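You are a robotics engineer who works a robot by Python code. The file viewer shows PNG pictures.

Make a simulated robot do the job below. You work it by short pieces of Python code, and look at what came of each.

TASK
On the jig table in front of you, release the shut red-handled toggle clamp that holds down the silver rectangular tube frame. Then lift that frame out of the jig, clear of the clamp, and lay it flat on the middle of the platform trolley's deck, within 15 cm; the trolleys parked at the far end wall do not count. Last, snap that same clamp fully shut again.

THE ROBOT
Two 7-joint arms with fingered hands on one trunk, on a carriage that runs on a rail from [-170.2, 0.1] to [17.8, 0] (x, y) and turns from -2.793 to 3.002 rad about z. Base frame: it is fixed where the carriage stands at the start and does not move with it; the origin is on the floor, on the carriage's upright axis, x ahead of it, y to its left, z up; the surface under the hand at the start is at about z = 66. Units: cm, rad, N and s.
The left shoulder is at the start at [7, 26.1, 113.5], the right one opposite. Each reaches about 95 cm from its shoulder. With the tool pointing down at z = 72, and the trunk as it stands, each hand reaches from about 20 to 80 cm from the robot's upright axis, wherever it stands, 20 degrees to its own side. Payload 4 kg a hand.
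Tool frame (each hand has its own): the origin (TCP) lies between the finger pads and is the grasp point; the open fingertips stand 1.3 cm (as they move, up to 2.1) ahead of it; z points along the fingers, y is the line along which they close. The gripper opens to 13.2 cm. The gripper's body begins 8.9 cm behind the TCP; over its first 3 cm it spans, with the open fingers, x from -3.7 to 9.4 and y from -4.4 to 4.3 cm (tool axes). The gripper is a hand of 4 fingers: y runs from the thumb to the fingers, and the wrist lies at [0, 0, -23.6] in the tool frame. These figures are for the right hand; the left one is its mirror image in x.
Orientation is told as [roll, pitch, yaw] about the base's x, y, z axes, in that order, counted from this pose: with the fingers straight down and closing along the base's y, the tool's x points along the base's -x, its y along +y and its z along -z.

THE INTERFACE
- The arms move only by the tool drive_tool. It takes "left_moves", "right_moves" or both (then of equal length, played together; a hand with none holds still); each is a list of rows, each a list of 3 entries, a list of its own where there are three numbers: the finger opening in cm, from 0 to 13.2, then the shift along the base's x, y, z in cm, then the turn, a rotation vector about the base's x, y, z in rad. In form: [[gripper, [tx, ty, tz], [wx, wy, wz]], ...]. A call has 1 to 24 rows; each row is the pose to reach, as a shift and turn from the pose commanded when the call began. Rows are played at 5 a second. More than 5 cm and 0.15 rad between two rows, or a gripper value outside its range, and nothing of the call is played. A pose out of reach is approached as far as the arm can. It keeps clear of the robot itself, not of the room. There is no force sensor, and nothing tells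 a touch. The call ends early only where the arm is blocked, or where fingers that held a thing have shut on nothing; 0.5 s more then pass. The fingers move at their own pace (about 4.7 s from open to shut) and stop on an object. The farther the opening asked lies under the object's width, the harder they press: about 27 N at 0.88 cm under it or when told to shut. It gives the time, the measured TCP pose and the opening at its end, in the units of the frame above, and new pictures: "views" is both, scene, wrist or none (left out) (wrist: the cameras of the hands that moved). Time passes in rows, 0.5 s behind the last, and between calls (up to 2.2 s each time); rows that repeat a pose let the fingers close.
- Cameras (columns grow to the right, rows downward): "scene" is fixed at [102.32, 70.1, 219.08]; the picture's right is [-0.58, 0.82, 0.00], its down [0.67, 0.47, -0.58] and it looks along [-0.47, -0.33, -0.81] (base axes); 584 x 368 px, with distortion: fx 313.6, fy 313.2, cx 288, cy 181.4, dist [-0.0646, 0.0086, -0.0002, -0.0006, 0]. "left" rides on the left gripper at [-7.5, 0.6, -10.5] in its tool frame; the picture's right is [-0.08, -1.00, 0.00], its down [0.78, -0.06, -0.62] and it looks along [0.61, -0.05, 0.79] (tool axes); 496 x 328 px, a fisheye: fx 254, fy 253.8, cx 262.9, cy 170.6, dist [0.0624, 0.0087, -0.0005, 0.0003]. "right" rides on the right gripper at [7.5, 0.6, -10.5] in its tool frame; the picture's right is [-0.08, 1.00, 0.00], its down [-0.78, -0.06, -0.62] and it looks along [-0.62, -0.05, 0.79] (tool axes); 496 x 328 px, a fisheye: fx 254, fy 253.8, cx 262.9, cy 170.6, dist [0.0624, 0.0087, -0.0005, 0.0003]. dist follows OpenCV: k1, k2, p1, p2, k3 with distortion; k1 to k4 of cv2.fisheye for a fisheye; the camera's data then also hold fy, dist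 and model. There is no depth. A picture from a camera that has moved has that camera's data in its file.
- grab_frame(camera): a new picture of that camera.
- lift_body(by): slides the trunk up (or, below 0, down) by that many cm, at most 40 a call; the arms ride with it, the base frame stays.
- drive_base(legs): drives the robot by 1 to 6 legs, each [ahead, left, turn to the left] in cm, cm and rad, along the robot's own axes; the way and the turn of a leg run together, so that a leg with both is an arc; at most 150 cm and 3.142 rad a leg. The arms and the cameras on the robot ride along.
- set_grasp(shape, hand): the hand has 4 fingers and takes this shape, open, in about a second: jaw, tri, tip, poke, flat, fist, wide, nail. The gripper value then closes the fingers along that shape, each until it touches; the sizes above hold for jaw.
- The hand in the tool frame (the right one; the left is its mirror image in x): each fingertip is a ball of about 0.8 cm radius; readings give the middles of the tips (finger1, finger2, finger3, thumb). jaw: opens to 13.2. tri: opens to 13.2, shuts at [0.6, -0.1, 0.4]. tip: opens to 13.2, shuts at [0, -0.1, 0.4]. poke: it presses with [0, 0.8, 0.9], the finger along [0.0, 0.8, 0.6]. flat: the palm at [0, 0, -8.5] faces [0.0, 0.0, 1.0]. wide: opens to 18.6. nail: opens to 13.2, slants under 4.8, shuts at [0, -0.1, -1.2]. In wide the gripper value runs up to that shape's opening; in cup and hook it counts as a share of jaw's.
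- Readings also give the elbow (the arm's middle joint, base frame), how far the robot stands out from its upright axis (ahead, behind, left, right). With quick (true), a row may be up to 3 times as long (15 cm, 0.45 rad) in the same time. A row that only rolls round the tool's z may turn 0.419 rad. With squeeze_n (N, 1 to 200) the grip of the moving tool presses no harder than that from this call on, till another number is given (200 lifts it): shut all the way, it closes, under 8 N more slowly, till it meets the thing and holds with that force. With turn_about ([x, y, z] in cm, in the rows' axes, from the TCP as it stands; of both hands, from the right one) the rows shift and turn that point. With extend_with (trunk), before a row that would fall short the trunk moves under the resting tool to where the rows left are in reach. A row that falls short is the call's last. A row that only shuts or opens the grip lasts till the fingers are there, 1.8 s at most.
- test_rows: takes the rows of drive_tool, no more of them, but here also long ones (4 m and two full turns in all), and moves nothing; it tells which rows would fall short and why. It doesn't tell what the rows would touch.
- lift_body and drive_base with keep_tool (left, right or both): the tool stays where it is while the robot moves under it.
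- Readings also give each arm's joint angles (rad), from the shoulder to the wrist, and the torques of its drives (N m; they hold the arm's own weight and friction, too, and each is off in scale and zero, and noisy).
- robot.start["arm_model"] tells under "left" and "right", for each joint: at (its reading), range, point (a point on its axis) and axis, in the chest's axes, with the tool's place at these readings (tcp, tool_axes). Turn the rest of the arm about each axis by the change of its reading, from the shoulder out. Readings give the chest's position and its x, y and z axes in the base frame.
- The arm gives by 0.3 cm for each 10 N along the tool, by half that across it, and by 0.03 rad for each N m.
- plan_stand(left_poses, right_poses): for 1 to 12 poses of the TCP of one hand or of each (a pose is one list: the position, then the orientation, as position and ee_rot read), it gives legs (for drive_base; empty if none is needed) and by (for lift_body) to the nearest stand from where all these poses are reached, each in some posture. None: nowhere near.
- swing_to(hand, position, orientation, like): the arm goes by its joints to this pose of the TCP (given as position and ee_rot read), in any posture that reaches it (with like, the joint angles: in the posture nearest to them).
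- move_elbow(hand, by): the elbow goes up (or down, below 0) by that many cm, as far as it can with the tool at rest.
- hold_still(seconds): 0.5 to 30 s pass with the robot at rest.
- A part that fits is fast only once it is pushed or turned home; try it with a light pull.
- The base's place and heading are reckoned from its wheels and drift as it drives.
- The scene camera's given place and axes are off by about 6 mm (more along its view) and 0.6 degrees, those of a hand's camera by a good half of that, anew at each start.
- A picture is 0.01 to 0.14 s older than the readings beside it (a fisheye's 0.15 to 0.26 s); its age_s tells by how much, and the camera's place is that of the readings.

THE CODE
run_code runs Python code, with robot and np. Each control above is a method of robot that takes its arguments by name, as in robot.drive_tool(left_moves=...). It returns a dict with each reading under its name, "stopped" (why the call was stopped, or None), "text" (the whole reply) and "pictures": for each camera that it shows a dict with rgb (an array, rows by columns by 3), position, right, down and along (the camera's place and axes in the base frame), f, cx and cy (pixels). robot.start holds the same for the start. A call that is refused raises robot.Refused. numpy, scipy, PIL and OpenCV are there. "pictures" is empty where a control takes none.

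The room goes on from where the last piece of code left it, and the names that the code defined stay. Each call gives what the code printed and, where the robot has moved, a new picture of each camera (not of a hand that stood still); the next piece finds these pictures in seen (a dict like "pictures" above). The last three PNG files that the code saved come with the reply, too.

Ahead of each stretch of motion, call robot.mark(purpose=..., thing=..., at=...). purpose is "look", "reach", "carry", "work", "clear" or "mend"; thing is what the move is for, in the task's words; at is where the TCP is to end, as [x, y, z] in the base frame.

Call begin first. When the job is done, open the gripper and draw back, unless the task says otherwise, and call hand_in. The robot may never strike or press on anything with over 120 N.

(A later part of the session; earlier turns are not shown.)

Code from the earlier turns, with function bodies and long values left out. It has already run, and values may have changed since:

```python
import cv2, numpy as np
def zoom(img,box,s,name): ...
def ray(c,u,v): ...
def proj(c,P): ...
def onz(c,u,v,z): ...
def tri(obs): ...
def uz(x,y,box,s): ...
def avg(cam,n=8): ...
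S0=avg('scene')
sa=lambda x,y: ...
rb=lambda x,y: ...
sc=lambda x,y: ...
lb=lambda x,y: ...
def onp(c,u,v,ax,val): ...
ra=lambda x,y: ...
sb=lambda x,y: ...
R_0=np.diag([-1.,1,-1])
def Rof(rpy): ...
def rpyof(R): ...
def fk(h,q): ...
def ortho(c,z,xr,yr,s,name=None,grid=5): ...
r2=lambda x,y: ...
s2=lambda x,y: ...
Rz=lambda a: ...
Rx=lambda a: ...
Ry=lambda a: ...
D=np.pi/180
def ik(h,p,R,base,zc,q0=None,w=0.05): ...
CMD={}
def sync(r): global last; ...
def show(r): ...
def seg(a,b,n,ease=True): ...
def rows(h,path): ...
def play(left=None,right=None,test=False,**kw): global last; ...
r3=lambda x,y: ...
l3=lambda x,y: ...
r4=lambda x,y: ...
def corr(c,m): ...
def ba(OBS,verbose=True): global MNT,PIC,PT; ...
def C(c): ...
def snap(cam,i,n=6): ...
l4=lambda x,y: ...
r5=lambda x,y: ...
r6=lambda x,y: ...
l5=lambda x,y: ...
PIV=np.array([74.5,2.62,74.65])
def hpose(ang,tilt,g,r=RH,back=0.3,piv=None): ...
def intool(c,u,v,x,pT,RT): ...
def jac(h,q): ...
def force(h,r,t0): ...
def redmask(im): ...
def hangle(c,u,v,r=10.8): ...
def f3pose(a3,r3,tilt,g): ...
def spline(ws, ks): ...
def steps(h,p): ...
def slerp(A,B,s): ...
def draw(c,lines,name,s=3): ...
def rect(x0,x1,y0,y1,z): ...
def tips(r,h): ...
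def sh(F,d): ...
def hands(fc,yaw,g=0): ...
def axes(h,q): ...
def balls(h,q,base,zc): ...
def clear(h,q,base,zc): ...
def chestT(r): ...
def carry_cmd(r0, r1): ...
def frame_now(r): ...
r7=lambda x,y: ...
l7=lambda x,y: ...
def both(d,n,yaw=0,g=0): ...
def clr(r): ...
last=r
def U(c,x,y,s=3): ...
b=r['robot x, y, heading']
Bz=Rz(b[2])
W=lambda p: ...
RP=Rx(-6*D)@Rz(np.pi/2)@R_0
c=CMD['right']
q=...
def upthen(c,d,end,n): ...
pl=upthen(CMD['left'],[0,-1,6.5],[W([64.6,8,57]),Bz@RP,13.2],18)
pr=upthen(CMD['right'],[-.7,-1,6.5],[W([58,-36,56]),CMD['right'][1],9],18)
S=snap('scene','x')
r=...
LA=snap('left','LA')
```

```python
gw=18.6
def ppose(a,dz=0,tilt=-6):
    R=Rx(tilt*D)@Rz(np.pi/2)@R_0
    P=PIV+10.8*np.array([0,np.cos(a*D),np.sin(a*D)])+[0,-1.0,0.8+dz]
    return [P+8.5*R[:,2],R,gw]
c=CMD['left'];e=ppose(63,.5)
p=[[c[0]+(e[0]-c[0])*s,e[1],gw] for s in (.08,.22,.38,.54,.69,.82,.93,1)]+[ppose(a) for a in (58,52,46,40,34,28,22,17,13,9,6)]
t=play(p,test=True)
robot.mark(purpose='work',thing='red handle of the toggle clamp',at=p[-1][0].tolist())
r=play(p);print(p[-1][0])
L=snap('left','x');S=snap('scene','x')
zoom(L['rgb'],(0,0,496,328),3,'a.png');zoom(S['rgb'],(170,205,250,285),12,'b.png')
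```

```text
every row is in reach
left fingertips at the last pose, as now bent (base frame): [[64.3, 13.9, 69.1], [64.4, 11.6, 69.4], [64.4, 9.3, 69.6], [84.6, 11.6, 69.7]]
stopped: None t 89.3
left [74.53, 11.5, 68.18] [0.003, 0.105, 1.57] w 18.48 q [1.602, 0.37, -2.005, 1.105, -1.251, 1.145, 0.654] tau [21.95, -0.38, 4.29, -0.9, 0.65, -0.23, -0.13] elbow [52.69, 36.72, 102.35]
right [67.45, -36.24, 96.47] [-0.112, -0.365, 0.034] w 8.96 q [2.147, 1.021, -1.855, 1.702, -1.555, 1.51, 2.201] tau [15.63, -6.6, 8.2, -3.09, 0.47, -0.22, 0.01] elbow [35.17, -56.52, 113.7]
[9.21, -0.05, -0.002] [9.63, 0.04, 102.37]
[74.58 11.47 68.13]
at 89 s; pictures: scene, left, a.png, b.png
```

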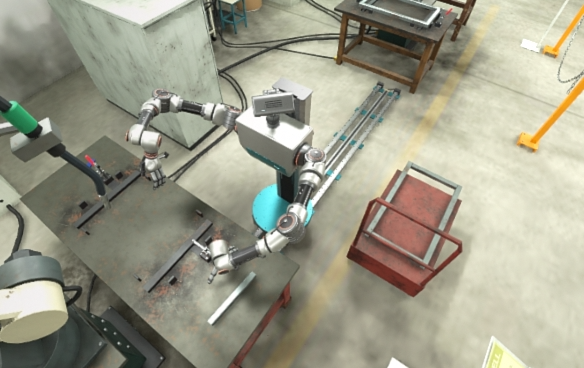

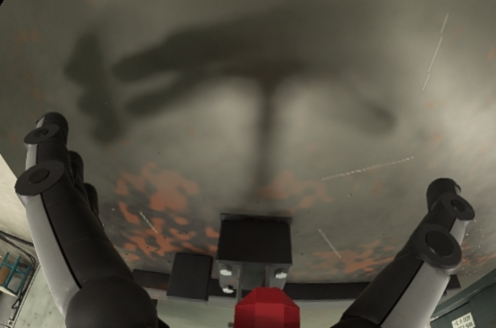

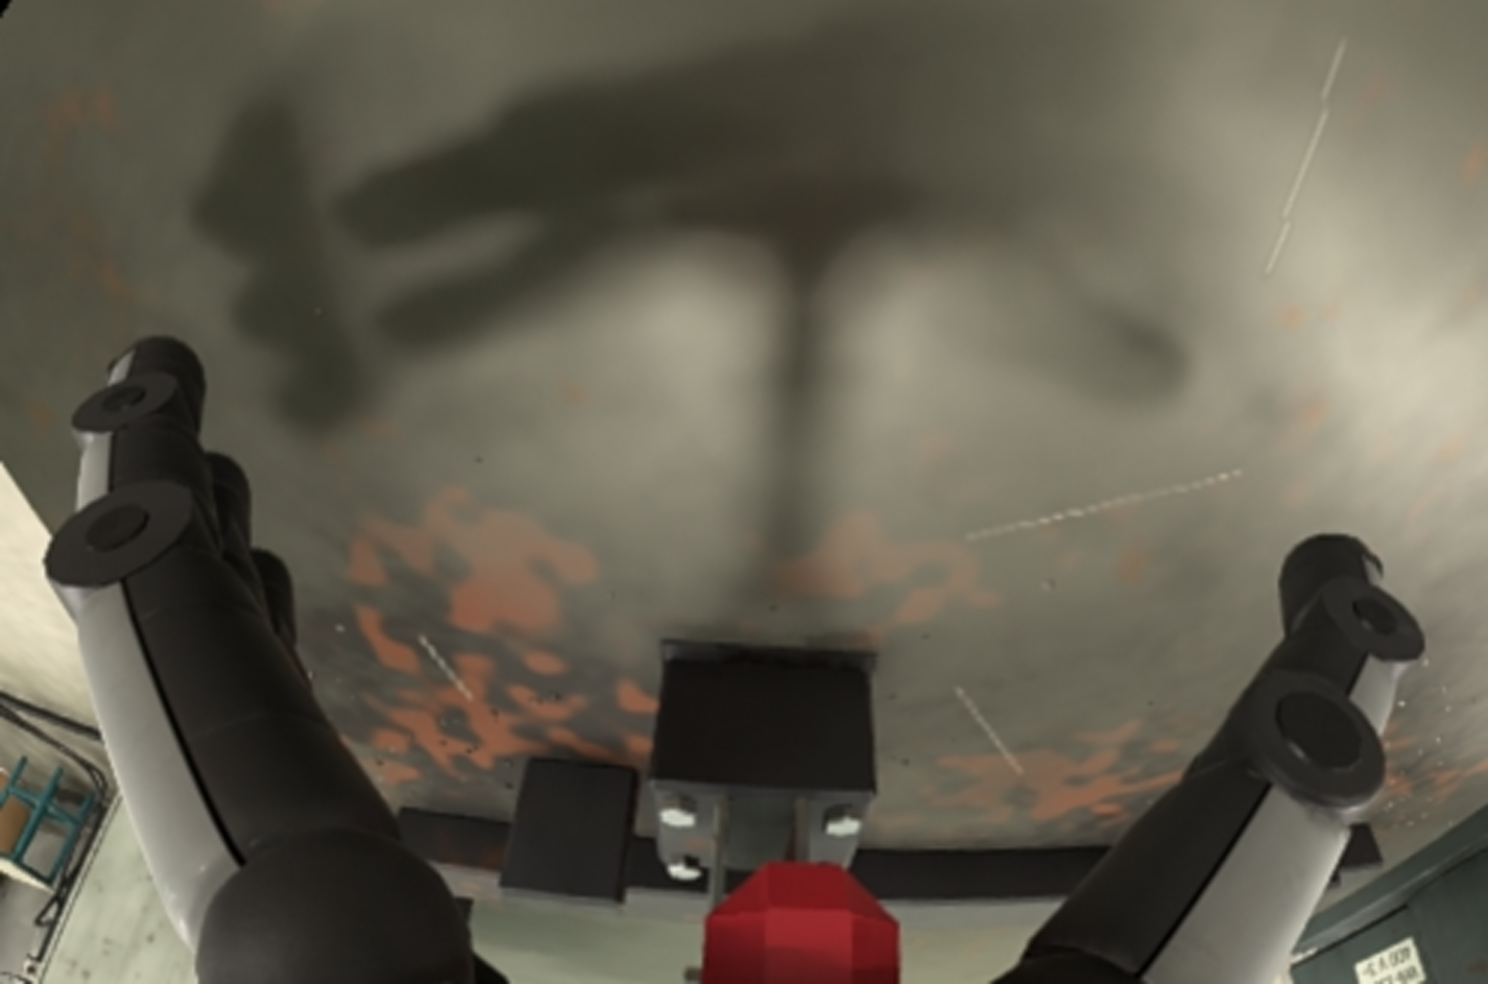

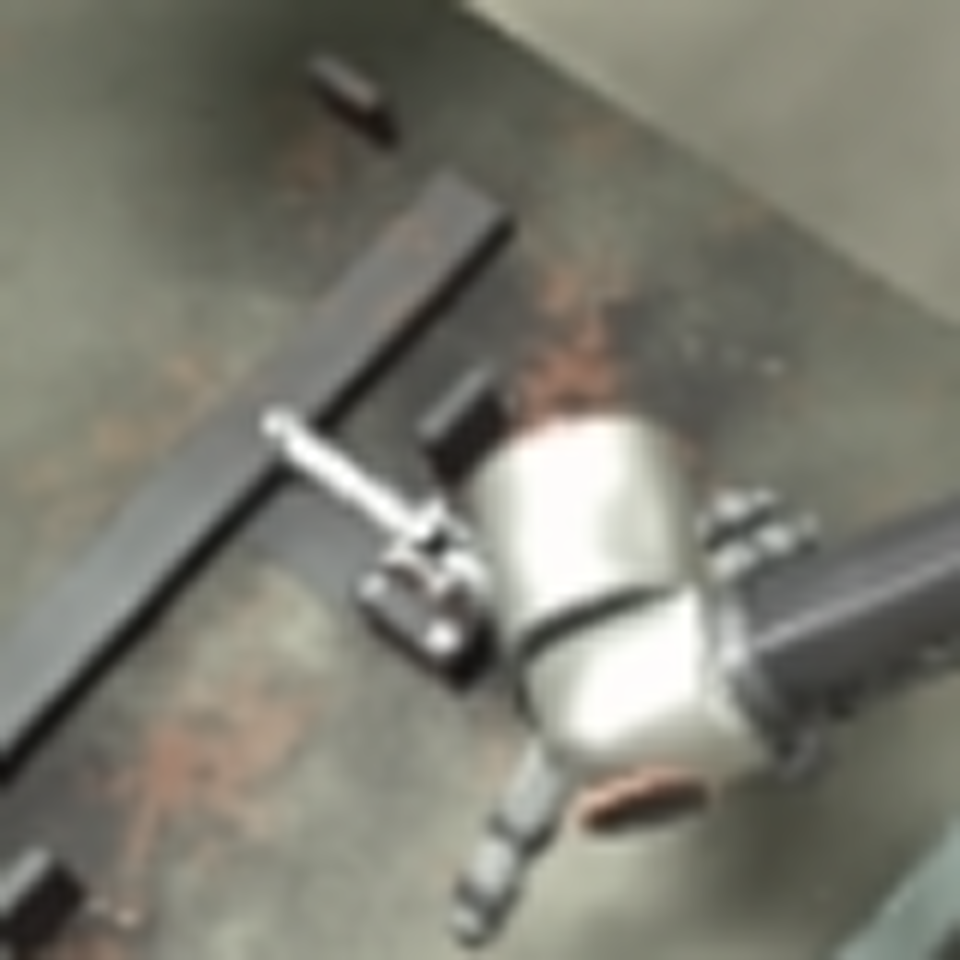

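```python
print(hangle(L,*uz(801,955,(0,0),3)))
o,d=ray(C(L),*uz(805,863,(0,0),3))
for a in np.arange(3,10,1.):
    T=PIV+10.8*np.array([0,np.cos(a*D),np.sin(a*D)]);print(a,proj(C(L),T)[0]*3+1,round(float(np.linalg.norm(np.cross(T-o,d))),2))
for nm in('boltNB','boltFB','pinB_n'): print(nm,proj(C(L),PT[nm])[0]*3+1)
tP=np.array(last['left_joint torques'])
```

```text
(np.float64(7.75), np.float64(2.087929618378709))
3.0 [796.57 856.34] 0.1
4.0 [796.27 876.36] 0.14
5.0 [795.92 896.84] 0.31
6.0 [795.53 917.75] 0.49
7.0 [795.09 939.03] 0.67
8.0 [794.62 960.64] 0.86
9.0 [794.09 982.51] 1.04
boltNB [675.9  821.62]
boltFB [841.61 831.68]
pinB_n [688.59 999.1 ]
at 89 s; pictures: none, as the robot has not moved
```

```python
p=[ppose(6,dz) for dz in(-.3,-.6,-.9)]
robot.mark(purpose='work',thing='red handle of the toggle clamp',at=p[-1][0].tolist())
r=play(p);print(p[-1][0],force('left',r,tP))
L=snap('left','x')
def edge_angle(L):
    m=L['rgb'].astype(float);red=m[...,0]/(m[...,1]+m[...,2]+1);col=red[:,262:274].mean(1);v=np.argmax(col>1.0)
    v=v-1+(1.0-col[v-1])/(col[v]-col[v-1]);o,d=ray(C(L),268,v)
    A=np.arange(-5,20,.1);T=PIV+10.8*np.stack([0*A,np.cos(A*D),np.sin(A*D)],1)
    n=np.cross(d,[1,0,0]);n/=np.linalg.norm(n);n*=np.sign(n[2]);return v,A[np.abs((T-o)@n-0.8).argmin()]
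print(edge_angle(L))
for nm in('boltNB','boltFB'): print(nm,proj(C(L),PT[nm])[0]*3+1)
zoom(L['rgb'],(0,0,496,328),3,'a.png')
```

```text
stopped: None t 90.1
left [74.45, 11.44, 67.71] [-0.002, 0.109, 1.568] w 18.48 q [1.592, 0.367, -2.007, 1.098, -1.255, 1.134, 0.653] tau [16.75, -1.39, 2.54, -0.52, 0.3, -0.09, -0.21] elbow [52.52, 36.45, 101.92]
right [67.37, -36.31, 96.63] [-0.112, -0.367, 0.032] w 8.96 q [2.147, 1.021, -1.857, 1.702, -1.555, 1.51, 2.201] tau [15.11, -6.09, 8.13, -2.6, 0.43, -0.29, 0.03] elbow [35.17, -56.52, 113.7]
[9.21, -0.05, -0.002] [9.42, -0.03, 102.46]
[74.58 11.47 67.23] (array([ 0.66, -2.  , -8.81]), array([-0.33,  0.06,  0.5 , -0.35,  0.05,  0.41, -0.08]))
(np.float64(288.1624883443429), np.float64(5.199999999999964))
boltNB [677.91 840.64]
boltFB [847.12 850.34]
at 90 s; pictures: scene, left, a.png
```

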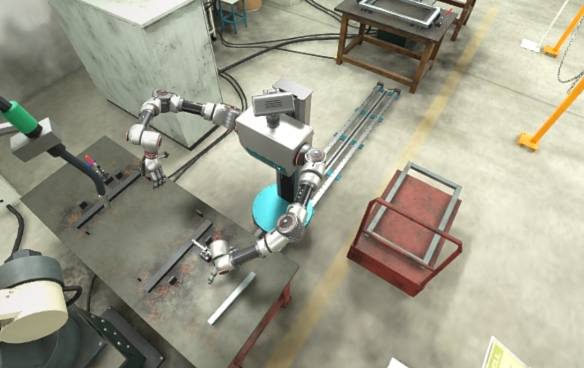

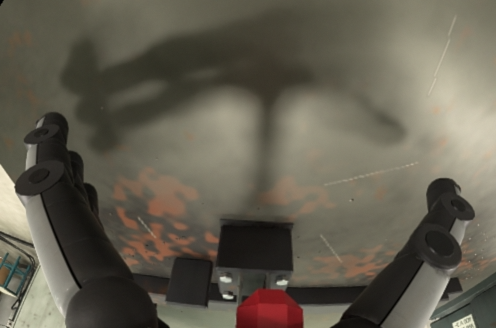

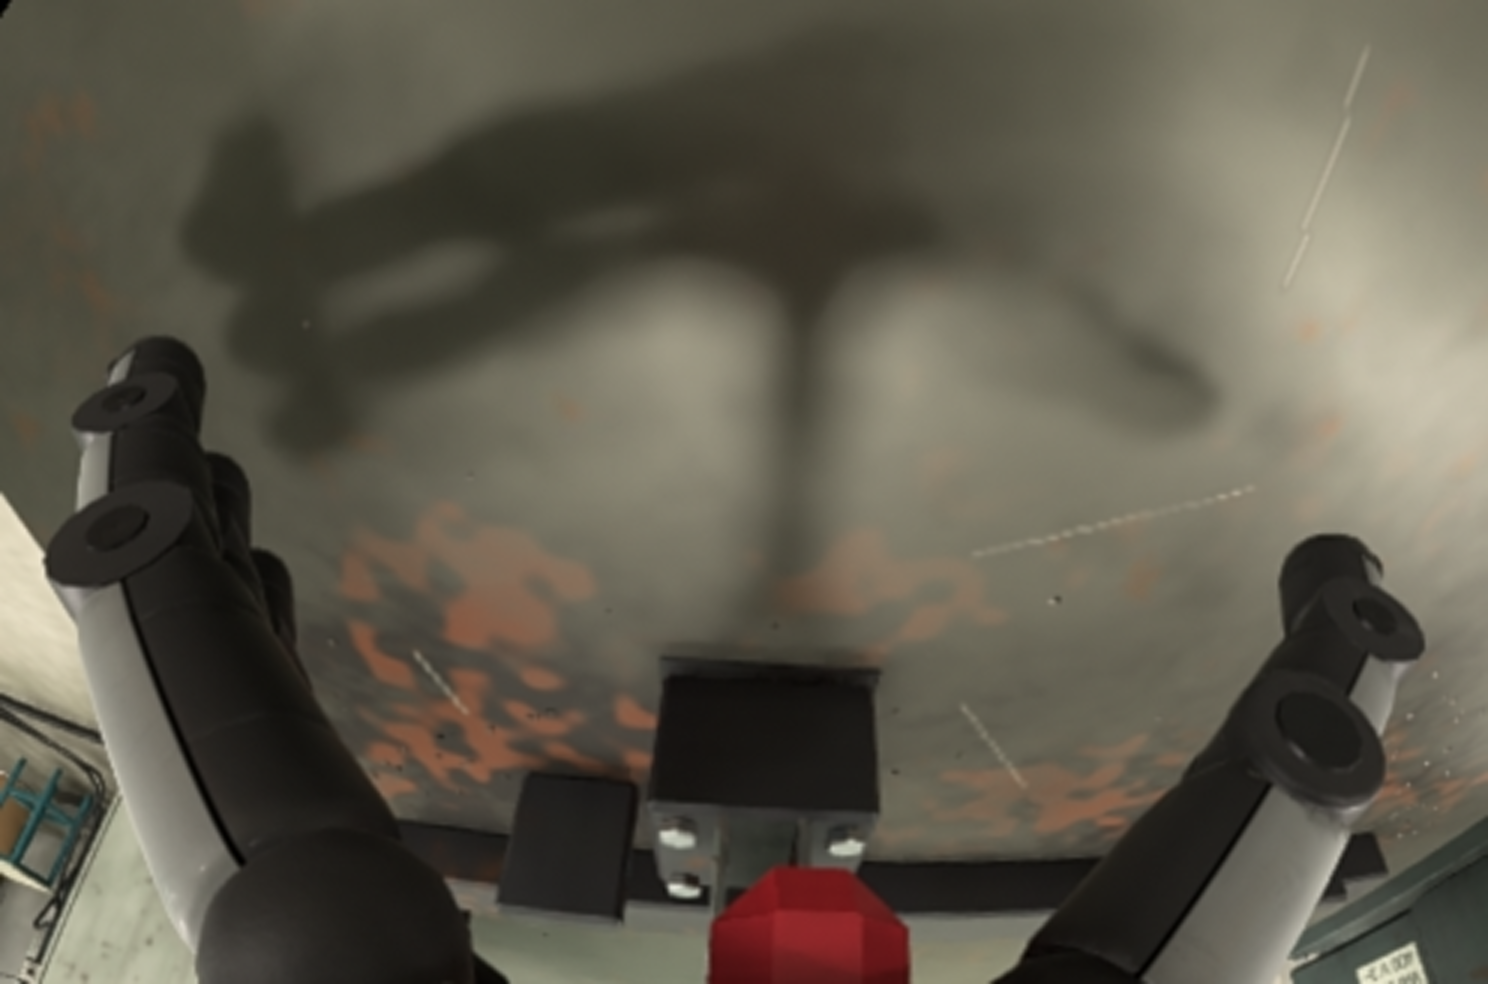

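```python
c=CMD['left'];e=[np.array([74.5,22,90.]),c[1],gw]
robot.mark(purpose='clear',thing='shut toggle clamp',at=e[0].tolist())
r=play(seg(c,e,9))
LE=snap('left','LE');SE=snap('scene','SE',12)
def cen(im,box):
    x0,y0,x1,y1=box;m=im[y0:y1,x0:x1].astype(float);w=np.clip(m[...,0]/(m[...,1]+1)-1.35,0,.8)
    Y,X=np.mgrid[y0:y1,x0:x1];return (X*w).sum()/w.sum(),(Y*w).sum()/w.sum(),w.sum()
print(cen(S0['rgb'],(212,253,230,270)),cen(SE['rgb'],(212,253,230,270)))
print([proj(C(SE),PIV+8*np.array([0,np.cos(a*D),np.sin(a*D)]))[0] for a in (6,10)])
zoom(np.hstack([S0['rgb'][230:275,185:235],SE['rgb'][230:275,185:235]]),(0,0,100,45),14,'a.png')
zoom(LE['rgb'],(215,100,315,260),7,'b.png')
zoom(np.vstack([S0['rgb'][120:340,30:490],SE['rgb'][120:340,30:490]]),(0,0,460,440),3,'c.png')
for nm in('boltNB','boltFB','tipc','red','spin'): print(nm,(proj(C(LE),PT[nm])[0]-[215,100])*7+3)
```

```text
stopped: None t 92.4
left [74.37, 22.04, 89.97] [0.003, 0.108, 1.569] w 18.48 q [1.929, 0.593, -1.934, 1.176, -1.145, 1.492, 0.525] tau [21.06, -2.92, 5.19, -2.6, 0.72, -0.03, -0.16] elbow [47.69, 44.45, 112.75]
right [67.53, -36.23, 96.53] [-0.113, -0.367, 0.033] w 8.96 q [2.147, 1.021, -1.855, 1.702, -1.555, 1.51, 2.201] tau [15.71, -6.94, 8.16, -3.2, 0.51, -0.23, 0.03] elbow [35.17, -56.52, 113.7]
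[9.21, -0.05, -0.002] [9.49, -0.01, 102.4]
(np.float64(218.90307437432224), np.float64(259.78052587695004), np.float64(34.59188557980444)) (np.float64(217.90027473212112), np.float64(258.94632466558284), np.float64(27.523074060693162))
[array([219.6 , 259.63]), array([219.26, 259.11])]
boltNB [203.6  496.91]
boltFB [380.08 509.13]
tipc [324.19 253.66]
red [300.28 510.56]
spin [259.62 953.82]
at 92 s; pictures: scene, left, a.png, b.png, c.png
```

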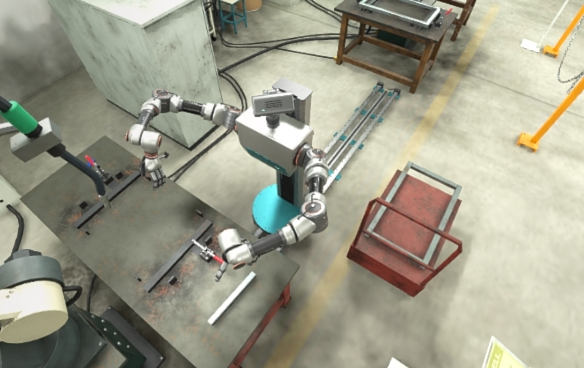

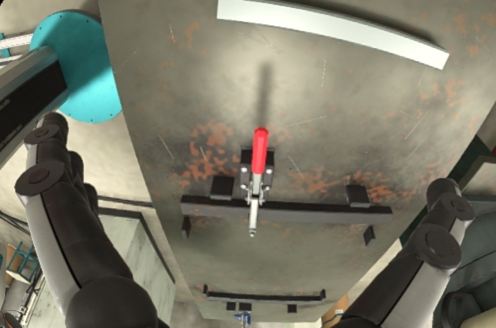

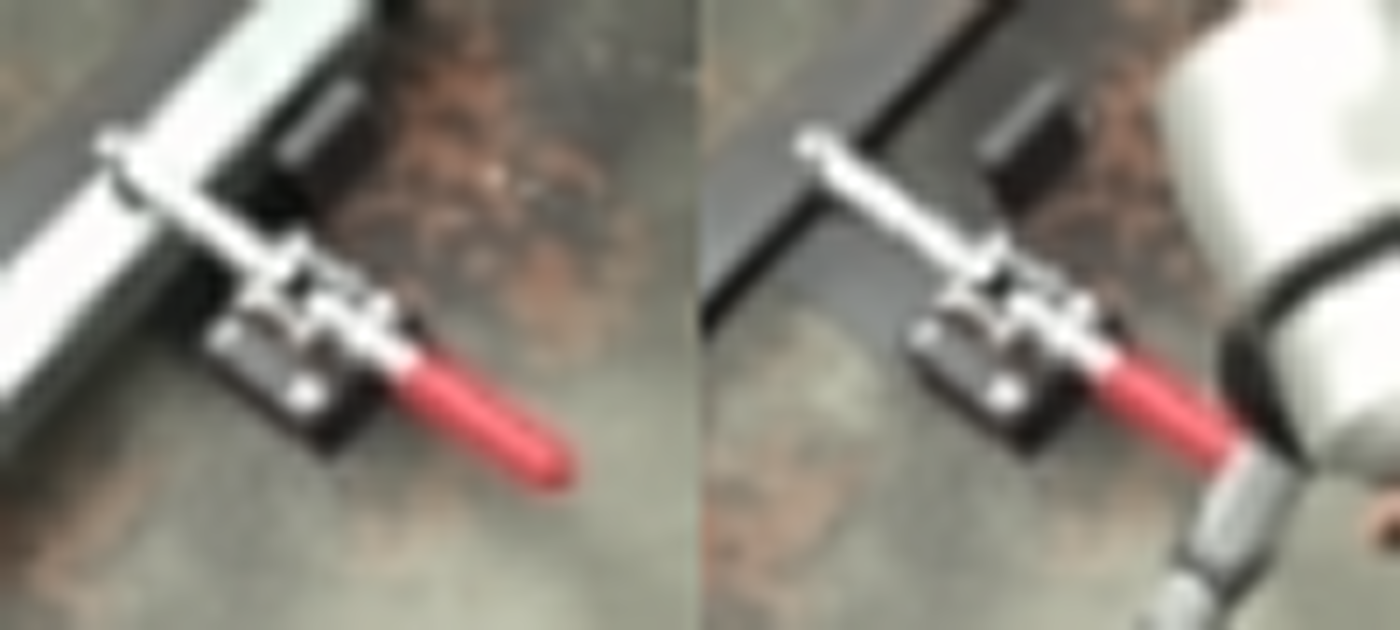

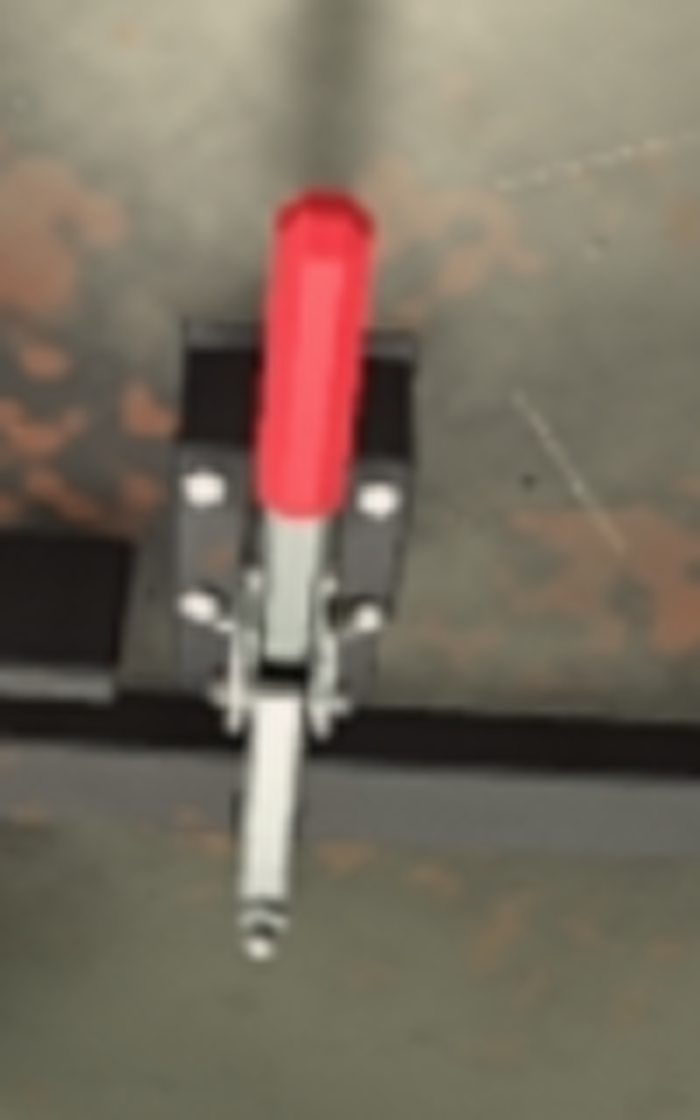

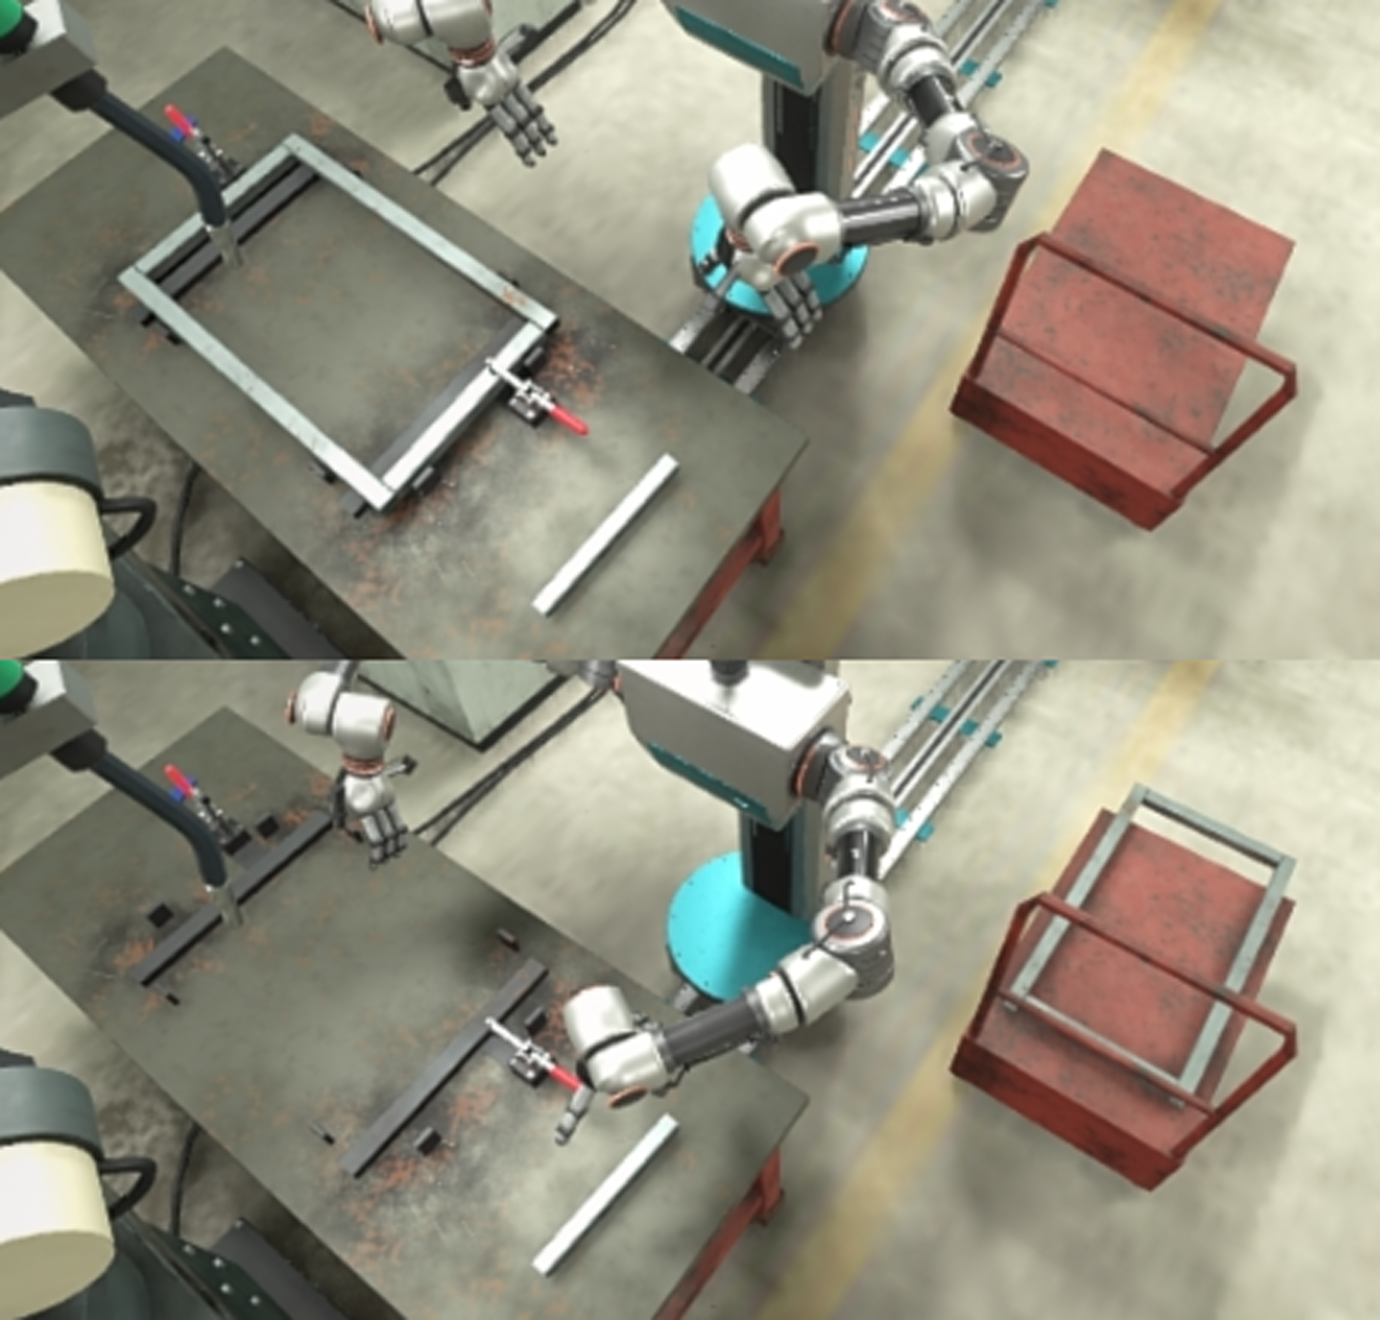

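Request:
hand_in()

```text
Handed in.
```

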